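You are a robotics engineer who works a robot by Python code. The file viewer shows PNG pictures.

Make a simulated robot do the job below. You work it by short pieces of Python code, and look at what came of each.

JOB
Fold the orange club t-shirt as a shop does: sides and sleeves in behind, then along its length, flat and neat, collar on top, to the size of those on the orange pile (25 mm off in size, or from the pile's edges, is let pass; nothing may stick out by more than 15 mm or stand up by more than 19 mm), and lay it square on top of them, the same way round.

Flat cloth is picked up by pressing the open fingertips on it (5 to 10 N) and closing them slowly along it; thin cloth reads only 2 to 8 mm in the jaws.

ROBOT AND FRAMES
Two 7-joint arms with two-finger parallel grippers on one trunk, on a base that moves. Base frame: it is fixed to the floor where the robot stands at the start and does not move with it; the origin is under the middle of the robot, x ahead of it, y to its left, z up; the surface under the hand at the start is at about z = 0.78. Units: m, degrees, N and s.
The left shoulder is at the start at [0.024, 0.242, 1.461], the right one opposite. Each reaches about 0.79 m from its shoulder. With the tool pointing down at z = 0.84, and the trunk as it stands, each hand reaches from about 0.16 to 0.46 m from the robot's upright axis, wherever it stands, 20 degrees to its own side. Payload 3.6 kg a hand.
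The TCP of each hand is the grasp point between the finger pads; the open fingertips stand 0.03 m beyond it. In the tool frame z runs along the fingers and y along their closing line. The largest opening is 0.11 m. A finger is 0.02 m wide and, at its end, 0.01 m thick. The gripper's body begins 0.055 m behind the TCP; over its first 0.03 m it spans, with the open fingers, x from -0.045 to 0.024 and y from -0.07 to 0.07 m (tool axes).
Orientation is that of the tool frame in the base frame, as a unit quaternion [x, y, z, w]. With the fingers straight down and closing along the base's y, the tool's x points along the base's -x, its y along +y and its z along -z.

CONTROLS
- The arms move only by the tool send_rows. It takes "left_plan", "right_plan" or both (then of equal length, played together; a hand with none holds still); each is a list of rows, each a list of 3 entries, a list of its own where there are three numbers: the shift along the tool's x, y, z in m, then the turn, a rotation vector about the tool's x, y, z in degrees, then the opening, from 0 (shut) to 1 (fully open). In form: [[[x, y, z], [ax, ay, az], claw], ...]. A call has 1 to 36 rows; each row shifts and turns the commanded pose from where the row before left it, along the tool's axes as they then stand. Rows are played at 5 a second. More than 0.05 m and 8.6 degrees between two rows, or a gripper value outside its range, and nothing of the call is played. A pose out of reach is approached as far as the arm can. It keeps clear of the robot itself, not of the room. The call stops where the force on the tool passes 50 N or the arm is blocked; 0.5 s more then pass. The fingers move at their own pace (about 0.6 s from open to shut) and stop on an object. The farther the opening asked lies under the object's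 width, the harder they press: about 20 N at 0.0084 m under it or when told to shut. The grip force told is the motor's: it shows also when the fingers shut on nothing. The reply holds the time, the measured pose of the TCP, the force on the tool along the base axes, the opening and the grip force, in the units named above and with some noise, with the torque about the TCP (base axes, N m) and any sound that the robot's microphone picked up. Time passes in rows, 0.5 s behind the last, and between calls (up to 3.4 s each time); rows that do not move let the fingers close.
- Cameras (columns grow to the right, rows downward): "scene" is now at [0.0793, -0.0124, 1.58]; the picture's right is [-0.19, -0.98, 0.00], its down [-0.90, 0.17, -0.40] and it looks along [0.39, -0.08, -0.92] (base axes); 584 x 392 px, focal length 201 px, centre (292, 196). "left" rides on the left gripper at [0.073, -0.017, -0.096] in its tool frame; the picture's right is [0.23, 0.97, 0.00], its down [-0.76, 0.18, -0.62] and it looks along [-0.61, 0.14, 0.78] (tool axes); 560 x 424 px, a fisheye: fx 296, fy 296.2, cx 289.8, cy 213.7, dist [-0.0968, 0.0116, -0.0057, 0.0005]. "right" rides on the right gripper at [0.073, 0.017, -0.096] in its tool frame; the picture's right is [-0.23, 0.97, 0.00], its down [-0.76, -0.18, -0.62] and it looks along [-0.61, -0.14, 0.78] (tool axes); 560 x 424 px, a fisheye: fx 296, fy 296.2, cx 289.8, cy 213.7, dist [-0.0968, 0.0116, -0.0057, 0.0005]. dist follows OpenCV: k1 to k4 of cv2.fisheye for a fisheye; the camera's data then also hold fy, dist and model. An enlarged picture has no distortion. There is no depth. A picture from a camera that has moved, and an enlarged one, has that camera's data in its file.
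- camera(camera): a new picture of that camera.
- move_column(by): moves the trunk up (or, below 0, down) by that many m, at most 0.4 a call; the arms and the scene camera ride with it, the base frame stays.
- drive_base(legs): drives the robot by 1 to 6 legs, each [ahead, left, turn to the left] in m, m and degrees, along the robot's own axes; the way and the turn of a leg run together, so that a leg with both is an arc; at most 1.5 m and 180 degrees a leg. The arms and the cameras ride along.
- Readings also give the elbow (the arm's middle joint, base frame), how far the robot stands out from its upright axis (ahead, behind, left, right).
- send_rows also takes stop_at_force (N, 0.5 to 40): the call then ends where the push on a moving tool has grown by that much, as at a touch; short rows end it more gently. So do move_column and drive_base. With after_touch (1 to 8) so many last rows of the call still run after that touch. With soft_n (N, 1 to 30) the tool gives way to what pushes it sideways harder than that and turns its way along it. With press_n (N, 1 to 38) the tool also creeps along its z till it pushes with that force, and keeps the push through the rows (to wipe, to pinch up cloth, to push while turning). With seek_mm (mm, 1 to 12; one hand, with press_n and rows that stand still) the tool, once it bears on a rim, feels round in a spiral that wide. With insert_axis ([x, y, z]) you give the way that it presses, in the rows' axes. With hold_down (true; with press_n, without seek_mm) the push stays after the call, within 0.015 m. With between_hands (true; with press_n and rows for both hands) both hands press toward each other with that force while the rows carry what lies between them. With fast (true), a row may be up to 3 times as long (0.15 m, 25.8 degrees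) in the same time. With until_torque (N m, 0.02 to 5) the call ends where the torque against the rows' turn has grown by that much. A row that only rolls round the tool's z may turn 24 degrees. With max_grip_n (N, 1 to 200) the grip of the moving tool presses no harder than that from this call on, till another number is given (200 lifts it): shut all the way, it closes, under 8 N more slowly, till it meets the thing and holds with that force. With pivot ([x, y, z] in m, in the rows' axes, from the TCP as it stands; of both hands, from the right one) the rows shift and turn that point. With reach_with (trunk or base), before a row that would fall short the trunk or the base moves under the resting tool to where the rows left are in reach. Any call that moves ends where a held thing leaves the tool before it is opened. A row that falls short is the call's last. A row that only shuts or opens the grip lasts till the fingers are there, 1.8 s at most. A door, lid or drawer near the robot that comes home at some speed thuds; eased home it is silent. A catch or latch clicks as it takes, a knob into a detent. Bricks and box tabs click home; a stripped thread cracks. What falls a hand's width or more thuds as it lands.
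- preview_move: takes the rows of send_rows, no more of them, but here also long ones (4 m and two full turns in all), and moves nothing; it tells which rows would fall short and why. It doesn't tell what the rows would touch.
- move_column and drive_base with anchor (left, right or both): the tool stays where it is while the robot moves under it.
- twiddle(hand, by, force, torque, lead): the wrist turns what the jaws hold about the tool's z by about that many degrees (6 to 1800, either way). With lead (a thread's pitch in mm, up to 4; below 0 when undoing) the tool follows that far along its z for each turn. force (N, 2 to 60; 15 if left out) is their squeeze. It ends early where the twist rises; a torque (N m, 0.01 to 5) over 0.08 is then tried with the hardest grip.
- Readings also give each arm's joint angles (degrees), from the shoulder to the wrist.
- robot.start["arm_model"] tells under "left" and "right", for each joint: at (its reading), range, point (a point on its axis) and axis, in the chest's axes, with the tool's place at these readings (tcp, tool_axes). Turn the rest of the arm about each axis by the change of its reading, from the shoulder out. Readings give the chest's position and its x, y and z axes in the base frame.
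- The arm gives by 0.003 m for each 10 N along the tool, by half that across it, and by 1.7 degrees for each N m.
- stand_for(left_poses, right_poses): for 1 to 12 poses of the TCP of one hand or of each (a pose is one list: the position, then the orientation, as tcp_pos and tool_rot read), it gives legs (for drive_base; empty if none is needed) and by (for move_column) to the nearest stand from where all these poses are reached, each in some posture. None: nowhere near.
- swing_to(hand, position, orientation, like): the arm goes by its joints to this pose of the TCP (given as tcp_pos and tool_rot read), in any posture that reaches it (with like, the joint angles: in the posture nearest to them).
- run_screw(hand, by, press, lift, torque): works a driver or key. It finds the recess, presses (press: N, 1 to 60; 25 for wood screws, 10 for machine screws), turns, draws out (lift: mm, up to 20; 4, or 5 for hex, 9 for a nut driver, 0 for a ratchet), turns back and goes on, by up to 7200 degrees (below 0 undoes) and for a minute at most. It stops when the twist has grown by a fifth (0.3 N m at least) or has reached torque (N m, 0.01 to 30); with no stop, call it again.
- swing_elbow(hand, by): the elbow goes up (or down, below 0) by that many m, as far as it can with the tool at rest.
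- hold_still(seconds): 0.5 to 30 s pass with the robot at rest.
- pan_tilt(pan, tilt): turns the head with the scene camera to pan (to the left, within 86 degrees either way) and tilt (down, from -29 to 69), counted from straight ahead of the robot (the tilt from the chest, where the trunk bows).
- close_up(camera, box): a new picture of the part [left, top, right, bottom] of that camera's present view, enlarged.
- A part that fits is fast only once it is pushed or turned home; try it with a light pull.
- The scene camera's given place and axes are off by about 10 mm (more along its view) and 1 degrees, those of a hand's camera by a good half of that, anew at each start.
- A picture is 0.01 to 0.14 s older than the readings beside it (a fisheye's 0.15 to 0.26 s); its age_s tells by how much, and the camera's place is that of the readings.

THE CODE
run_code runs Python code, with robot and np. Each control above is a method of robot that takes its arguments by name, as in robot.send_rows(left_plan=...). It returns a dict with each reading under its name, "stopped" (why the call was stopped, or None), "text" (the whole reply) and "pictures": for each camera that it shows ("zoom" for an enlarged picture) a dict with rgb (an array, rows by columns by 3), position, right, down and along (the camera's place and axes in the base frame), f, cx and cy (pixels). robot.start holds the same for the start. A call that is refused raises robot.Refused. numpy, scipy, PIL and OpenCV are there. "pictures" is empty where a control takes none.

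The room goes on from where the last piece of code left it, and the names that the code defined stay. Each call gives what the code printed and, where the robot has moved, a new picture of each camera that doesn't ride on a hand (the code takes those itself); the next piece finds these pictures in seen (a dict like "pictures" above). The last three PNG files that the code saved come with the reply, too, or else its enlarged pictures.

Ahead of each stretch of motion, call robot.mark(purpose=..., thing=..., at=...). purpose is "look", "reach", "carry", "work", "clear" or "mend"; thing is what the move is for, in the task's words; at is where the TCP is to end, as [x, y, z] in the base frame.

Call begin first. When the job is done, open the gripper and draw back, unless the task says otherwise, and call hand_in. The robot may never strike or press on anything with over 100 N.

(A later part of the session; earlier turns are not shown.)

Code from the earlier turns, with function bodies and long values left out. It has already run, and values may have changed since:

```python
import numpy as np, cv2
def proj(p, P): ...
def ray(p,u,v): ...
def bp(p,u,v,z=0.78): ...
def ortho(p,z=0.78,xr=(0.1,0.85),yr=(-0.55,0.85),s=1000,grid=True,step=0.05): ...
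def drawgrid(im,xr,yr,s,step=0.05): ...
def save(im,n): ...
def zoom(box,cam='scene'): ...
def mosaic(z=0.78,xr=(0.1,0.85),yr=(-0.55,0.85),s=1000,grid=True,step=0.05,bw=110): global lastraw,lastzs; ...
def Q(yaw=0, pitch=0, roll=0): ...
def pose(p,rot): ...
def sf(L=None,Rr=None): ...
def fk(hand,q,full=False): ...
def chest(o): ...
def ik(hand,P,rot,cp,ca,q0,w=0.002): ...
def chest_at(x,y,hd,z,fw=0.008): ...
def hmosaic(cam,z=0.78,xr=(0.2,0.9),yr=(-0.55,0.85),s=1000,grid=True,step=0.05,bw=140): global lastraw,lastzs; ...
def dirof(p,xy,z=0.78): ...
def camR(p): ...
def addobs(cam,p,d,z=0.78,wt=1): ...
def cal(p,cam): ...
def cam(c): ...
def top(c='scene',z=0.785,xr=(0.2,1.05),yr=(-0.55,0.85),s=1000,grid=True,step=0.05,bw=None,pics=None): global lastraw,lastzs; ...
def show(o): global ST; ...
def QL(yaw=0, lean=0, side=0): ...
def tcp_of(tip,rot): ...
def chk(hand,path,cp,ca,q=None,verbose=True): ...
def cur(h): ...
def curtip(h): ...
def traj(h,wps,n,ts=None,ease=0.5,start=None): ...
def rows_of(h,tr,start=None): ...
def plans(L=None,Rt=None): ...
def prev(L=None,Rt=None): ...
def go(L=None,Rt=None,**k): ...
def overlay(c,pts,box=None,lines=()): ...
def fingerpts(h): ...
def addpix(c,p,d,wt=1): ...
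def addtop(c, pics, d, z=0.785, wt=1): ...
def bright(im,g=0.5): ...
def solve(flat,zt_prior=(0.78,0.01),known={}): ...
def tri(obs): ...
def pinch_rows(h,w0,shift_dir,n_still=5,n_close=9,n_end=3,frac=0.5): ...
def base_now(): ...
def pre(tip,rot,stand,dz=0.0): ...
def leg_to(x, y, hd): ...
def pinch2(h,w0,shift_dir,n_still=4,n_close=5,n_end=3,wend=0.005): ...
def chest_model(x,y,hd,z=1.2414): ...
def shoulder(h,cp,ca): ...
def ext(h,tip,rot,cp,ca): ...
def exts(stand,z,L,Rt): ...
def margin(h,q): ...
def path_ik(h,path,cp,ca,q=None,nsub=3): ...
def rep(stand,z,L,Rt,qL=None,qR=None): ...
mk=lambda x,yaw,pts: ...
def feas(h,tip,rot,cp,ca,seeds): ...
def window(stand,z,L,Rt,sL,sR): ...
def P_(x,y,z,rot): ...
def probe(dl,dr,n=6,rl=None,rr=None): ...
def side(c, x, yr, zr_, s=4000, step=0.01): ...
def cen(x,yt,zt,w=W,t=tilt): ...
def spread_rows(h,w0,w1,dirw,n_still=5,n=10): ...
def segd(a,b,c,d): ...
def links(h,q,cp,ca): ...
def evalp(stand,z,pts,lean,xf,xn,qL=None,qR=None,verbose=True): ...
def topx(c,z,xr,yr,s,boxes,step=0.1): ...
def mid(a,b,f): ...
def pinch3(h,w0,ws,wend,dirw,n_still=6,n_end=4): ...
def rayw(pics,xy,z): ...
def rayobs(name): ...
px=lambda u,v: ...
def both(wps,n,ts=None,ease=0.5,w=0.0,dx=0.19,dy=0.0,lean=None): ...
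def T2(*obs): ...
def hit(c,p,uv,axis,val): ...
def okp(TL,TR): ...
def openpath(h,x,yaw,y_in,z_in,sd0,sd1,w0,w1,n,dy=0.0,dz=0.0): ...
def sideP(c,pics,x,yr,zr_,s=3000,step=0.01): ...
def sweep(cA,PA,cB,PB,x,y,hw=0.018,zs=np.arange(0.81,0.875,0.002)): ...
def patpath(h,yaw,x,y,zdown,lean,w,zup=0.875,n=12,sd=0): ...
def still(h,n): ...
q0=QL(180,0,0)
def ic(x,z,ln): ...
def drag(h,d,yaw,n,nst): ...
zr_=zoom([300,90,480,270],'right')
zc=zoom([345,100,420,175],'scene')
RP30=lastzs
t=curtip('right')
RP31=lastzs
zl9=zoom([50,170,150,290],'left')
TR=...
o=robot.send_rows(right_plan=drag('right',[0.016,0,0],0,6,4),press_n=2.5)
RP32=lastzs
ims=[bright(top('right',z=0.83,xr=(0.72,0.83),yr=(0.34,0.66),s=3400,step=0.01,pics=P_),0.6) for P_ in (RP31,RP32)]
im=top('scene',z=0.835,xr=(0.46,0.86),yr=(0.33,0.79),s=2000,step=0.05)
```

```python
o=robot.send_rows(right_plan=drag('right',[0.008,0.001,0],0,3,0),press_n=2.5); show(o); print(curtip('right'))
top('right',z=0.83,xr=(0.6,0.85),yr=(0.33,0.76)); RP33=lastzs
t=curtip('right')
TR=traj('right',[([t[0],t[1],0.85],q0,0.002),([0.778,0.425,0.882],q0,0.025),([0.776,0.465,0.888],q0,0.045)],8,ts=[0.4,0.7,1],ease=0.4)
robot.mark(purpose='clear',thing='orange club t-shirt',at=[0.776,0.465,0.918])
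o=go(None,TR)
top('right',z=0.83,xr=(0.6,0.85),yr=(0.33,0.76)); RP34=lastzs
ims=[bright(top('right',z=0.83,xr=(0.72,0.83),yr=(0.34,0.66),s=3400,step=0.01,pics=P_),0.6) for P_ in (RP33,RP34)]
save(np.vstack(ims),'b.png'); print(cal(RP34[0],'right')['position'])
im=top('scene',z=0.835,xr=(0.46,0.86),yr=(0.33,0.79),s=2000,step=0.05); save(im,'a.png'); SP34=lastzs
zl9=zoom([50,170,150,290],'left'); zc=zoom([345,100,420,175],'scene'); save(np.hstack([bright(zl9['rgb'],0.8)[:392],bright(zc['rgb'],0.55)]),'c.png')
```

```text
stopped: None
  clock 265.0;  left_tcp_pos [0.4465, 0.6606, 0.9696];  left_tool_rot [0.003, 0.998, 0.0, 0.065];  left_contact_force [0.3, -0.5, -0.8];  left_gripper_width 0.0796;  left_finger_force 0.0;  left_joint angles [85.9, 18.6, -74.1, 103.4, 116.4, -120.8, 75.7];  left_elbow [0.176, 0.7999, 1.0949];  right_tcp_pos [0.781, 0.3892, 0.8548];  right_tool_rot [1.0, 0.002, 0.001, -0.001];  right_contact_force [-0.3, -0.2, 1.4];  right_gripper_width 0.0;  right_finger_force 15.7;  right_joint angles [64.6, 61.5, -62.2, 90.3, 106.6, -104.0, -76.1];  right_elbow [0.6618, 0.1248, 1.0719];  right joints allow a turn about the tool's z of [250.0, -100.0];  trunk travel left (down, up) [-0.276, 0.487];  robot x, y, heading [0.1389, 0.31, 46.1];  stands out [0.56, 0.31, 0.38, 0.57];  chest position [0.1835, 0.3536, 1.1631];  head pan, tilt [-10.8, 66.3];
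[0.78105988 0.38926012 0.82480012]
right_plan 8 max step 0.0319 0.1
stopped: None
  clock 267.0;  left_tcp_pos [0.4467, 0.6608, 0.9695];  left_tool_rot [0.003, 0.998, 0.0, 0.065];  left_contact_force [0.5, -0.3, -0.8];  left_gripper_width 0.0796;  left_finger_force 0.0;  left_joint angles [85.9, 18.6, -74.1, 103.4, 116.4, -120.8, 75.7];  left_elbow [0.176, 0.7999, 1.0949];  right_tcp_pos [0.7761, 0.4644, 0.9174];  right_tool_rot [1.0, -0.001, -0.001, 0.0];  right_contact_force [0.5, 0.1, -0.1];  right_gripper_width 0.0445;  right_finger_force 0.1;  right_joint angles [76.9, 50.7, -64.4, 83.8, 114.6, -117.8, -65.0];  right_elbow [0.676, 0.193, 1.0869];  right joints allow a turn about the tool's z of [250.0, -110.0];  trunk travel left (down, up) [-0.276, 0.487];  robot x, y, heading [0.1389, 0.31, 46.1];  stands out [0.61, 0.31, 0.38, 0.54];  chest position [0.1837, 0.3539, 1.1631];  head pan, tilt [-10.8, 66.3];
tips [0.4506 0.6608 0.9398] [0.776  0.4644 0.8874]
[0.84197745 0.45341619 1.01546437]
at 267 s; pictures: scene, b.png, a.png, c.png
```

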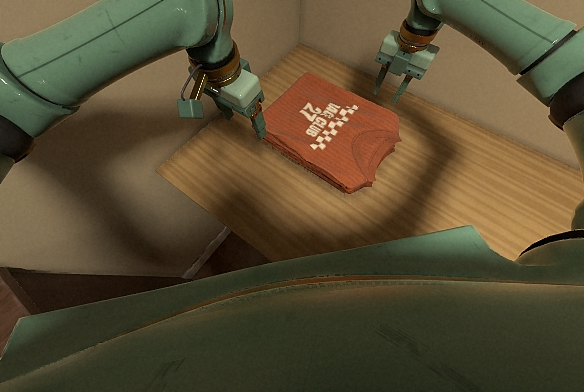

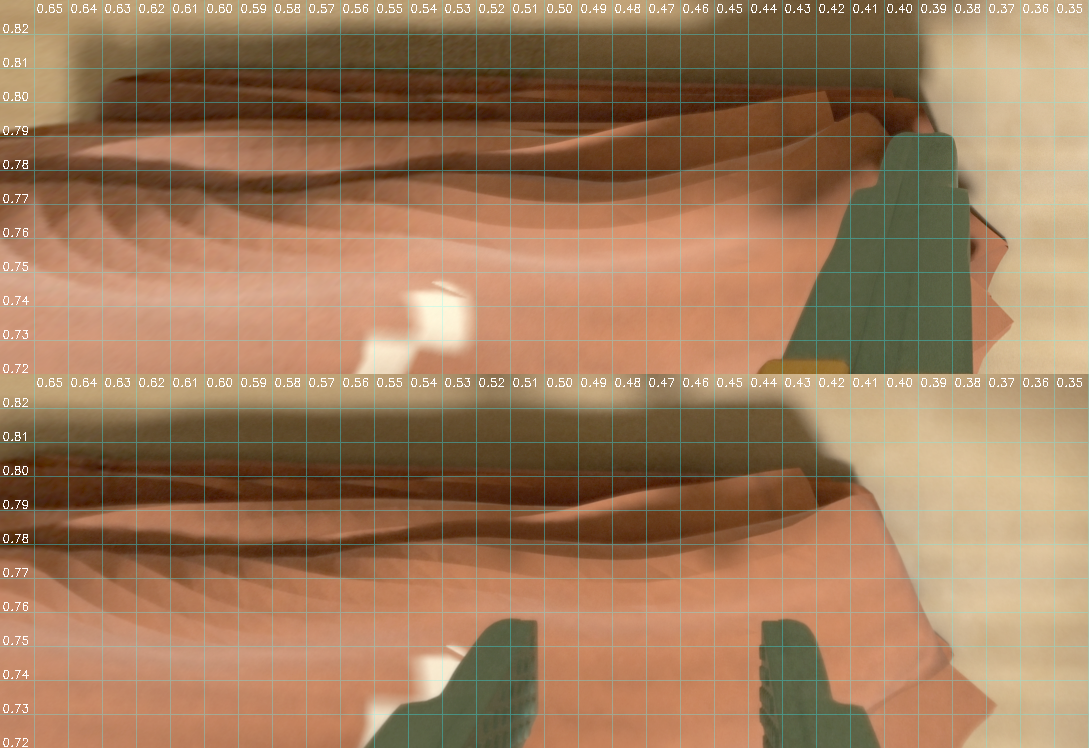

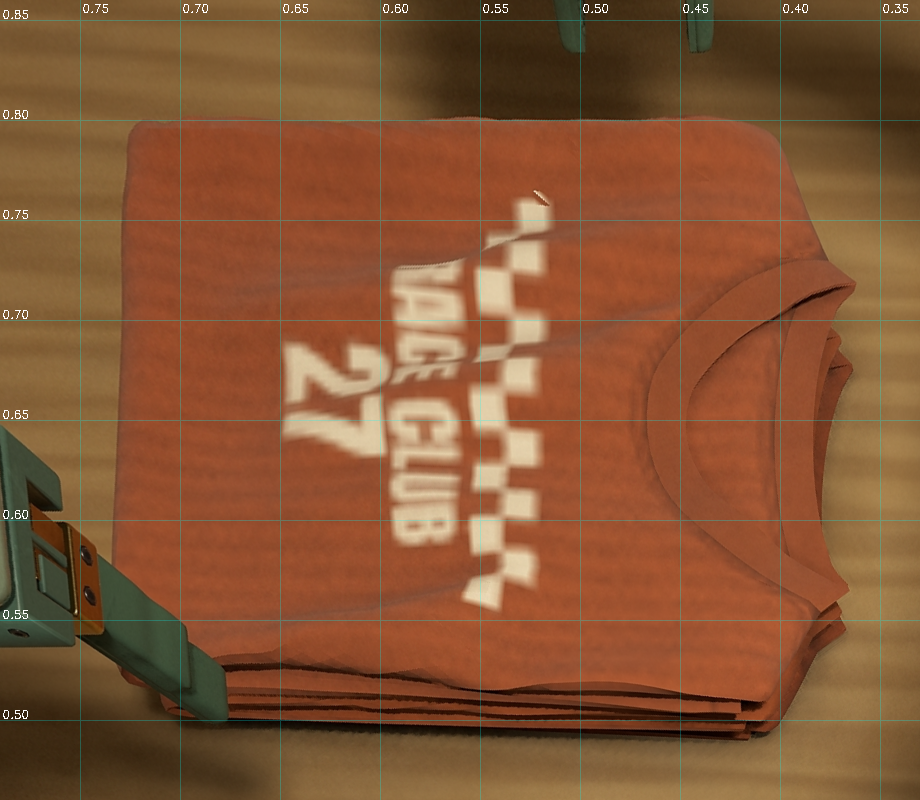

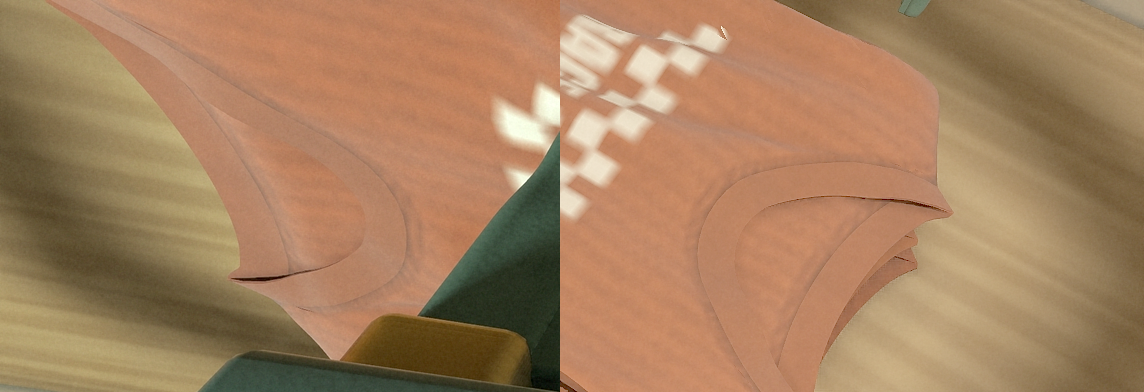

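```python
top('left',z=0.835,xr=(0.48,0.85),yr=(0.33,0.76)); LP34=lastzs
xr=(0.48,0.83); yr=(0.35,0.75)
ims=[top(c,z=0.845,xr=xr,yr=yr,s=1450,pics=P_,step=0.05) for c,P_ in (('scene',SP34),('left',LP34),('right',RP34))]
save(np.hstack([bright(i,0.65) for i in ims]),'a.png')
zs_p=zoom([318,95,366,127],'scene'); zr_p=zoom([150,150,290,290],'right')
save(bright(zs_p['rgb'],0.6),'b.png'); save(bright(zr_p['rgb'],0.7),'c.png')
for x,y in [(0.565,0.545),(0.6,0.54),(0.6,0.575),(0.64,0.575),(0.65,0.62),(0.68,0.62),(0.67,0.54),(0.68,0.575),(0.71,0.575),(0.71,0.535),(0.735,0.53)]:
    print(x,y,'L',sweep('scene',SP34,'left',LP34,x,y,hw=0.014),'R',sweep('scene',SP34,'right',RP34,x,y,hw=0.014))
```

```text
0.565 0.545 L (0.848, 0.52) R (0.822, 0.7)
0.6 0.54 L (0.87, 0.55) R (0.874, 0.39)
0.6 0.575 L (0.816, 0.49) R (0.824, 0.64)
0.64 0.575 L (0.812, 0.43) R (0.82, 0.57)
0.65 0.62 L (0.842, 0.93) R (0.818, 0.61)
0.68 0.62 L (0.844, 0.96) R (0.838, 0.81)
0.67 0.54 L (0.818, 0.59) R (0.844, 0.54)
0.68 0.575 L (0.852, 0.55) R (0.83, 0.54)
0.71 0.575 L (0.85, 0.83) R (0.836, 0.44)
0.71 0.535 L (0.844, 0.49) R (0.84, 0.58)
0.735 0.53 L (0.874, 0.3) R (0.826, 0.53)
at 267 s; pictures: a.png, b.png, c.png
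```

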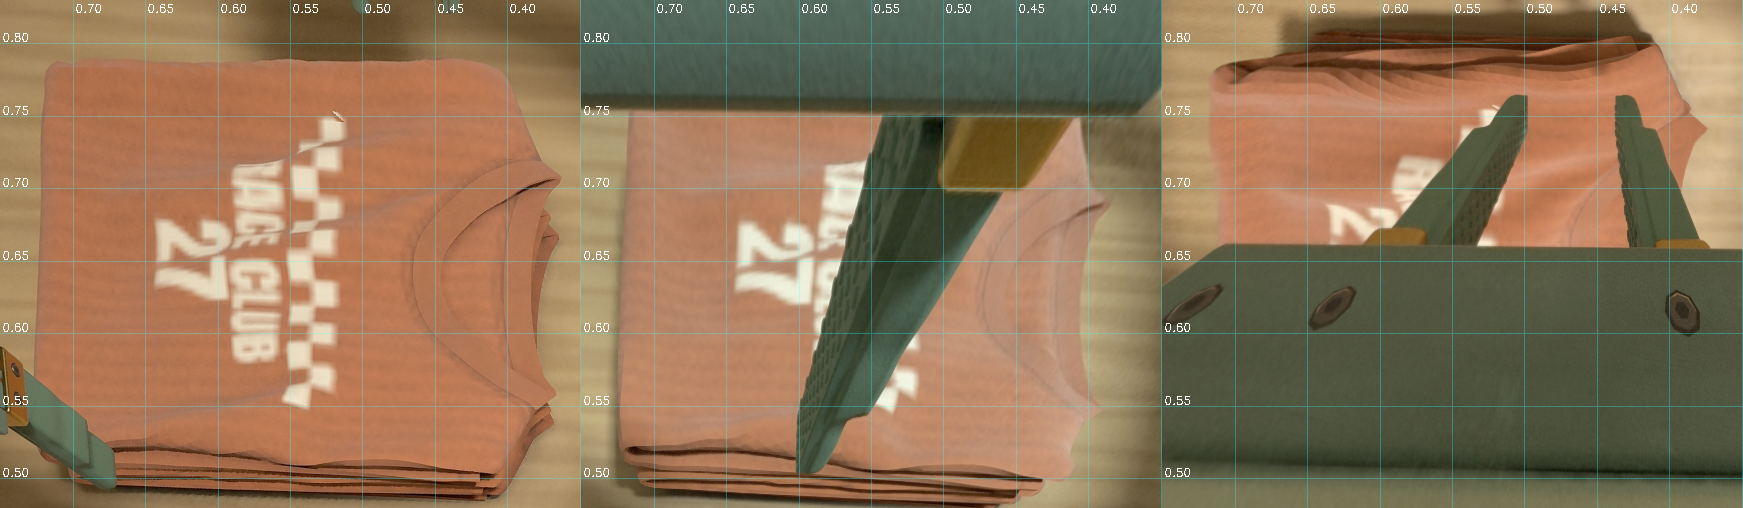

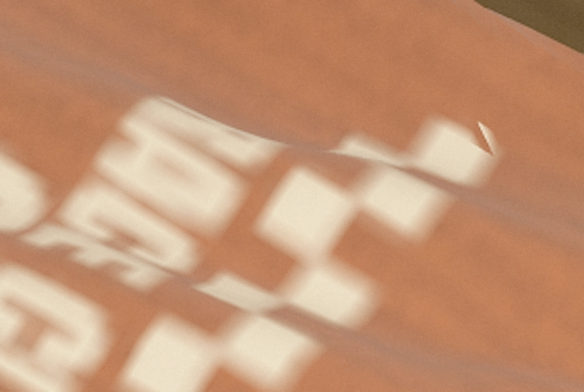

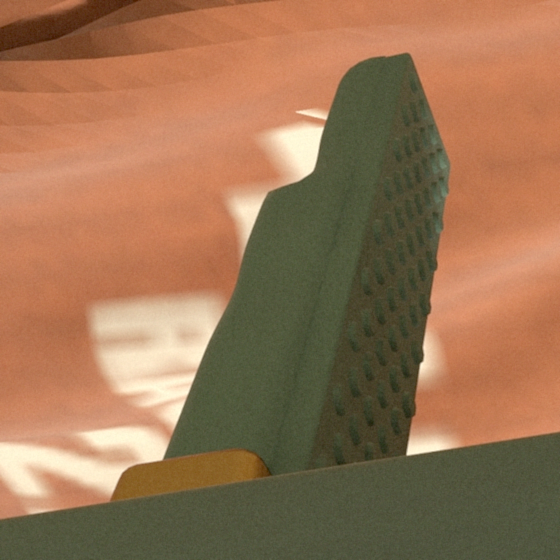

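```python
TR=traj('right',[([0.755,0.41,0.945],q0,0.08),([0.68,0.25,1.0],QL(180,4,0),0.11)],11,ts=[0.4,1],ease=0.5)
TL=traj('left',[([0.445,0.645,0.995],QL(0,10,0),0.11)],11,ease=0.5)
print(okp(TL,TR))
robot.mark(purpose='clear',thing='orange club t-shirt',at=[0.678,0.25,1.03])
o=go(TL,TR)
im=top('scene',z=0.835,xr=(0.46,0.86),yr=(0.33,0.79),s=2000,step=0.05); save(im,'a.png'); SPF=lastzs
pl=cam('left'); pr=cam('right')
save(np.hstack([bright(pl['rgb'],0.8),bright(pr['rgb'],0.7)]),'b.png')
top('right',z=0.83,xr=(0.48,0.85),yr=(0.33,0.76)); RPF=lastzs
print(cal(pr,'right')['position'])
```

```text
True
left_plan 11 max step 0.0078 0.35
right_plan 11 max step 0.0379 0.9
stopped: None
  clock 269.6;  left_tcp_pos [0.4395, 0.6447, 1.0246];  left_tool_rot [-0.001, 0.996, -0.002, 0.089];  left_contact_force [-0.2, -0.3, -1.2];  left_gripper_width 0.1096;  left_finger_force 0.0;  left_joint angles [93.8, 19.2, -73.7, 107.6, 123.3, -120.3, 81.1];  left_elbow [0.177, 0.8061, 1.1369];  right_tcp_pos [0.6774, 0.2497, 1.0298];  right_tool_rot [0.999, 0.002, 0.035, -0.002];  right_contact_force [0.1, 0.2, 0.1];  right_gripper_width 0.1075;  right_finger_force 0.0;  right_joint angles [82.7, 98.4, -61.5, 131.0, 135.6, -118.4, -60.7];  right_elbow [0.586, -0.0269, 1.1789];  left joints allow a turn about the tool's z of [280.0, -150.0];  right joints allow a turn about the tool's z of [280.0, -110.0];  trunk travel left (down, up) [-0.276, 0.487];  robot x, y, heading [0.1389, 0.31, 46.1];  stands out [0.51, 0.31, 0.38, 0.62];  chest position [0.1836, 0.3536, 1.1631];  head pan, tilt [-10.8, 66.3];
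tips [0.4448 0.6446 0.9951] [0.6795 0.2498 0.9999]
[0.73643136 0.23888147 1.13219101]
at 270 s; pictures: scene, a.png, b.png
```

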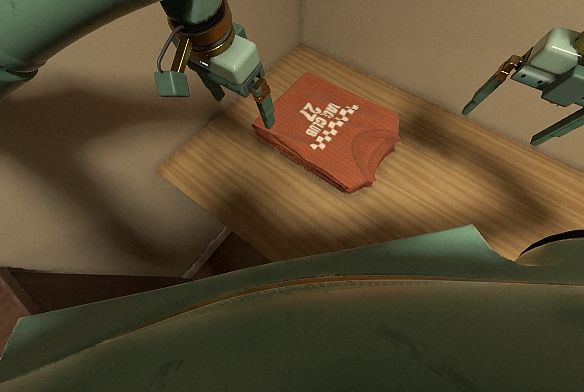

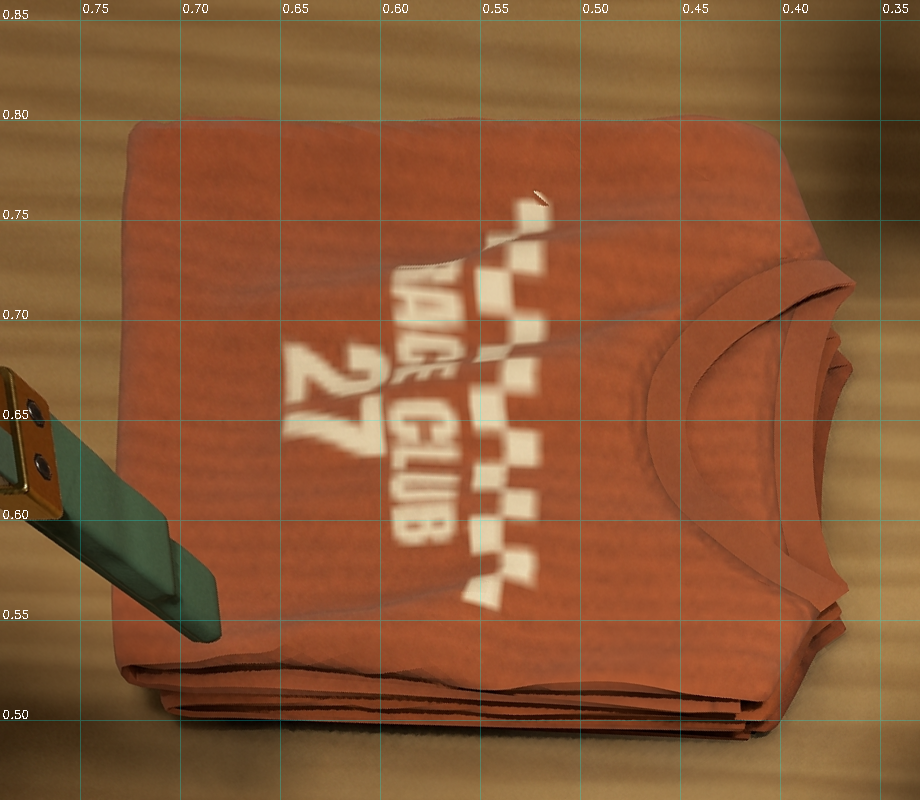

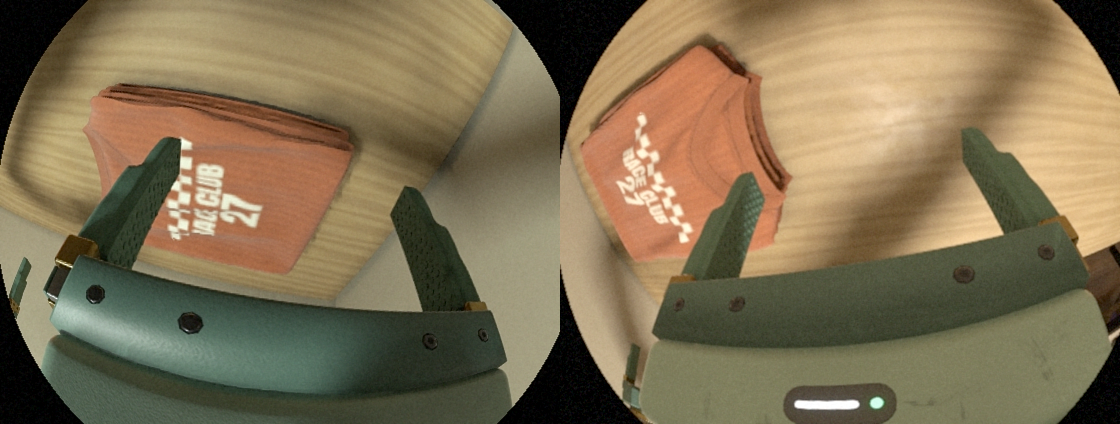

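```python
top('left',z=0.835,xr=(0.48,0.85),yr=(0.33,0.76)); LPF=lastzs
xr=(0.48,0.83); yr=(0.34,0.75)
ims=[top(c,z=0.835,xr=xr,yr=yr,s=1400,pics=P_,step=0.05) for c,P_ in (('scene',SPF),('left',LPF),('right',RPF))]
save(np.hstack([bright(i,0.7) for i in ims]),'a.png')
hs=[]
for x in np.arange(0.565,0.76,0.02):
    row=[]
    for y in (0.535,0.575,0.62):
        z,c=sweep('scene',SPF,'right',RPF,x,y,hw=0.012,zs=np.arange(0.828,0.868,0.002)); row.append((z,c) if c>0.75 else None)
    print(round(x,3),row)
zr_=zoom([110,30,250,130],'right'); save(bright(zr_['rgb'],0.65),'b.png')
```

```text
0.565 [None, None, None]
0.585 [None, (0.836, 0.79), None]
0.605 [None, None, None]
0.625 [None, None, (0.836, 0.99)]
0.645 [(0.854, 0.76), (0.846, 0.85), (0.838, 0.87)]
0.665 [None, (0.844, 0.8), None]
0.685 [None, None, (0.862, 0.79)]
0.705 [None, None, (0.86, 0.85)]
0.725 [None, (0.842, 0.87), None]
0.745 [(0.852, 0.91), None, None]
at 270 s; pictures: a.png, b.png
```

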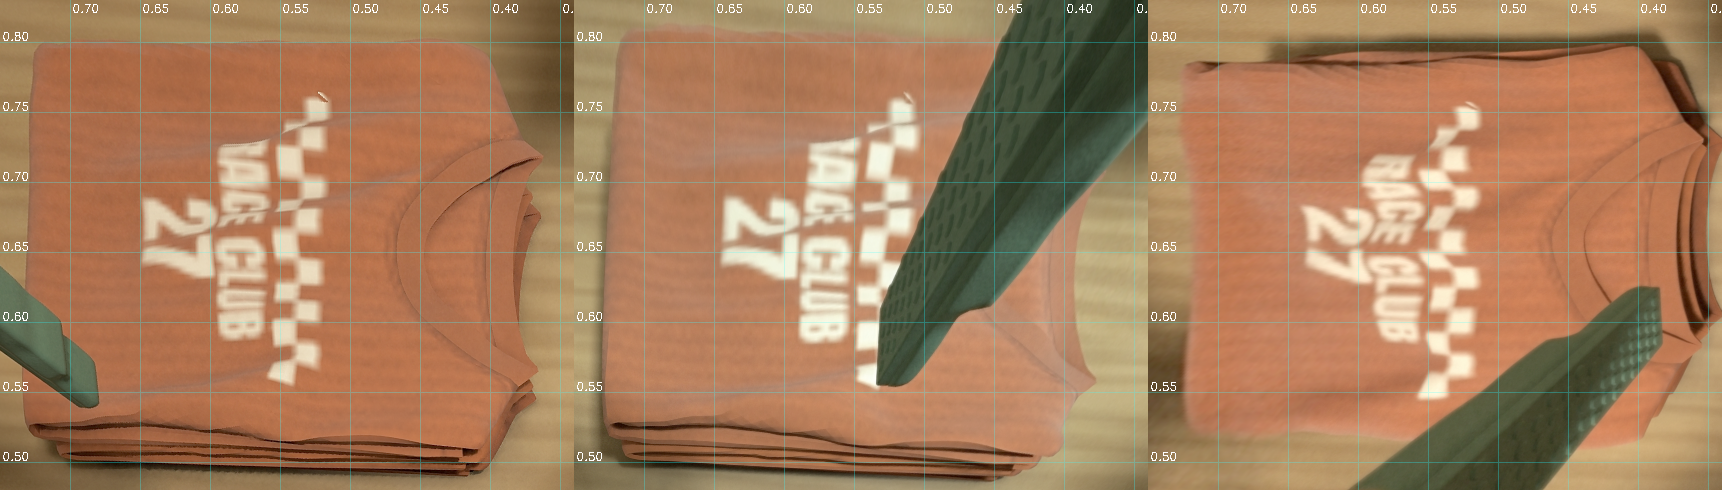

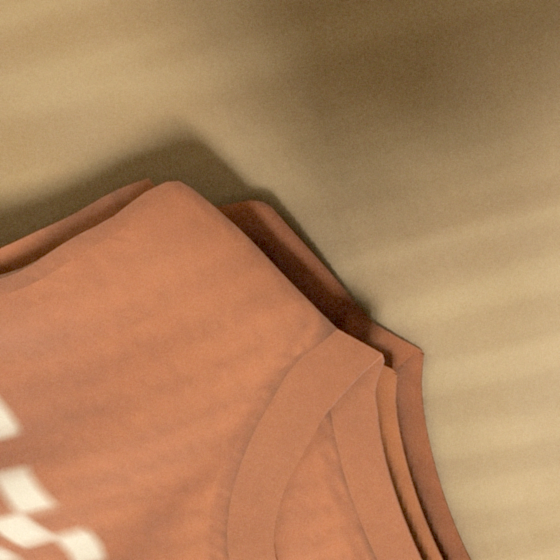

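```python
xr=(0.54,0.77); yr=(0.50,0.67)
ims=[top(c,z=0.845,xr=xr,yr=yr,s=3400,pics=P_,step=0.01) for c,P_ in (('scene',SPF),('right',RPF))]
save(np.hstack([bright(i,0.7) for i in ims]),'a.png')
```

```text
at 270 s; pictures: a.png
```

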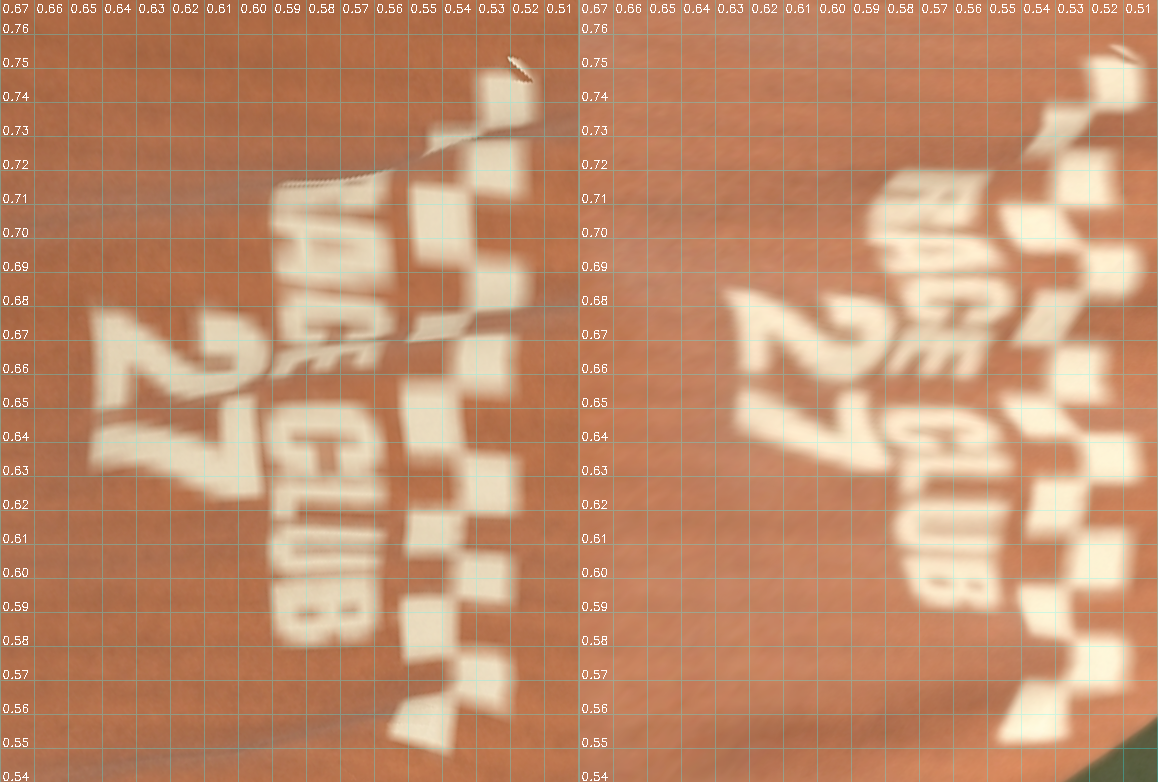

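Request:
hand_in()

```text
Handed in.
```

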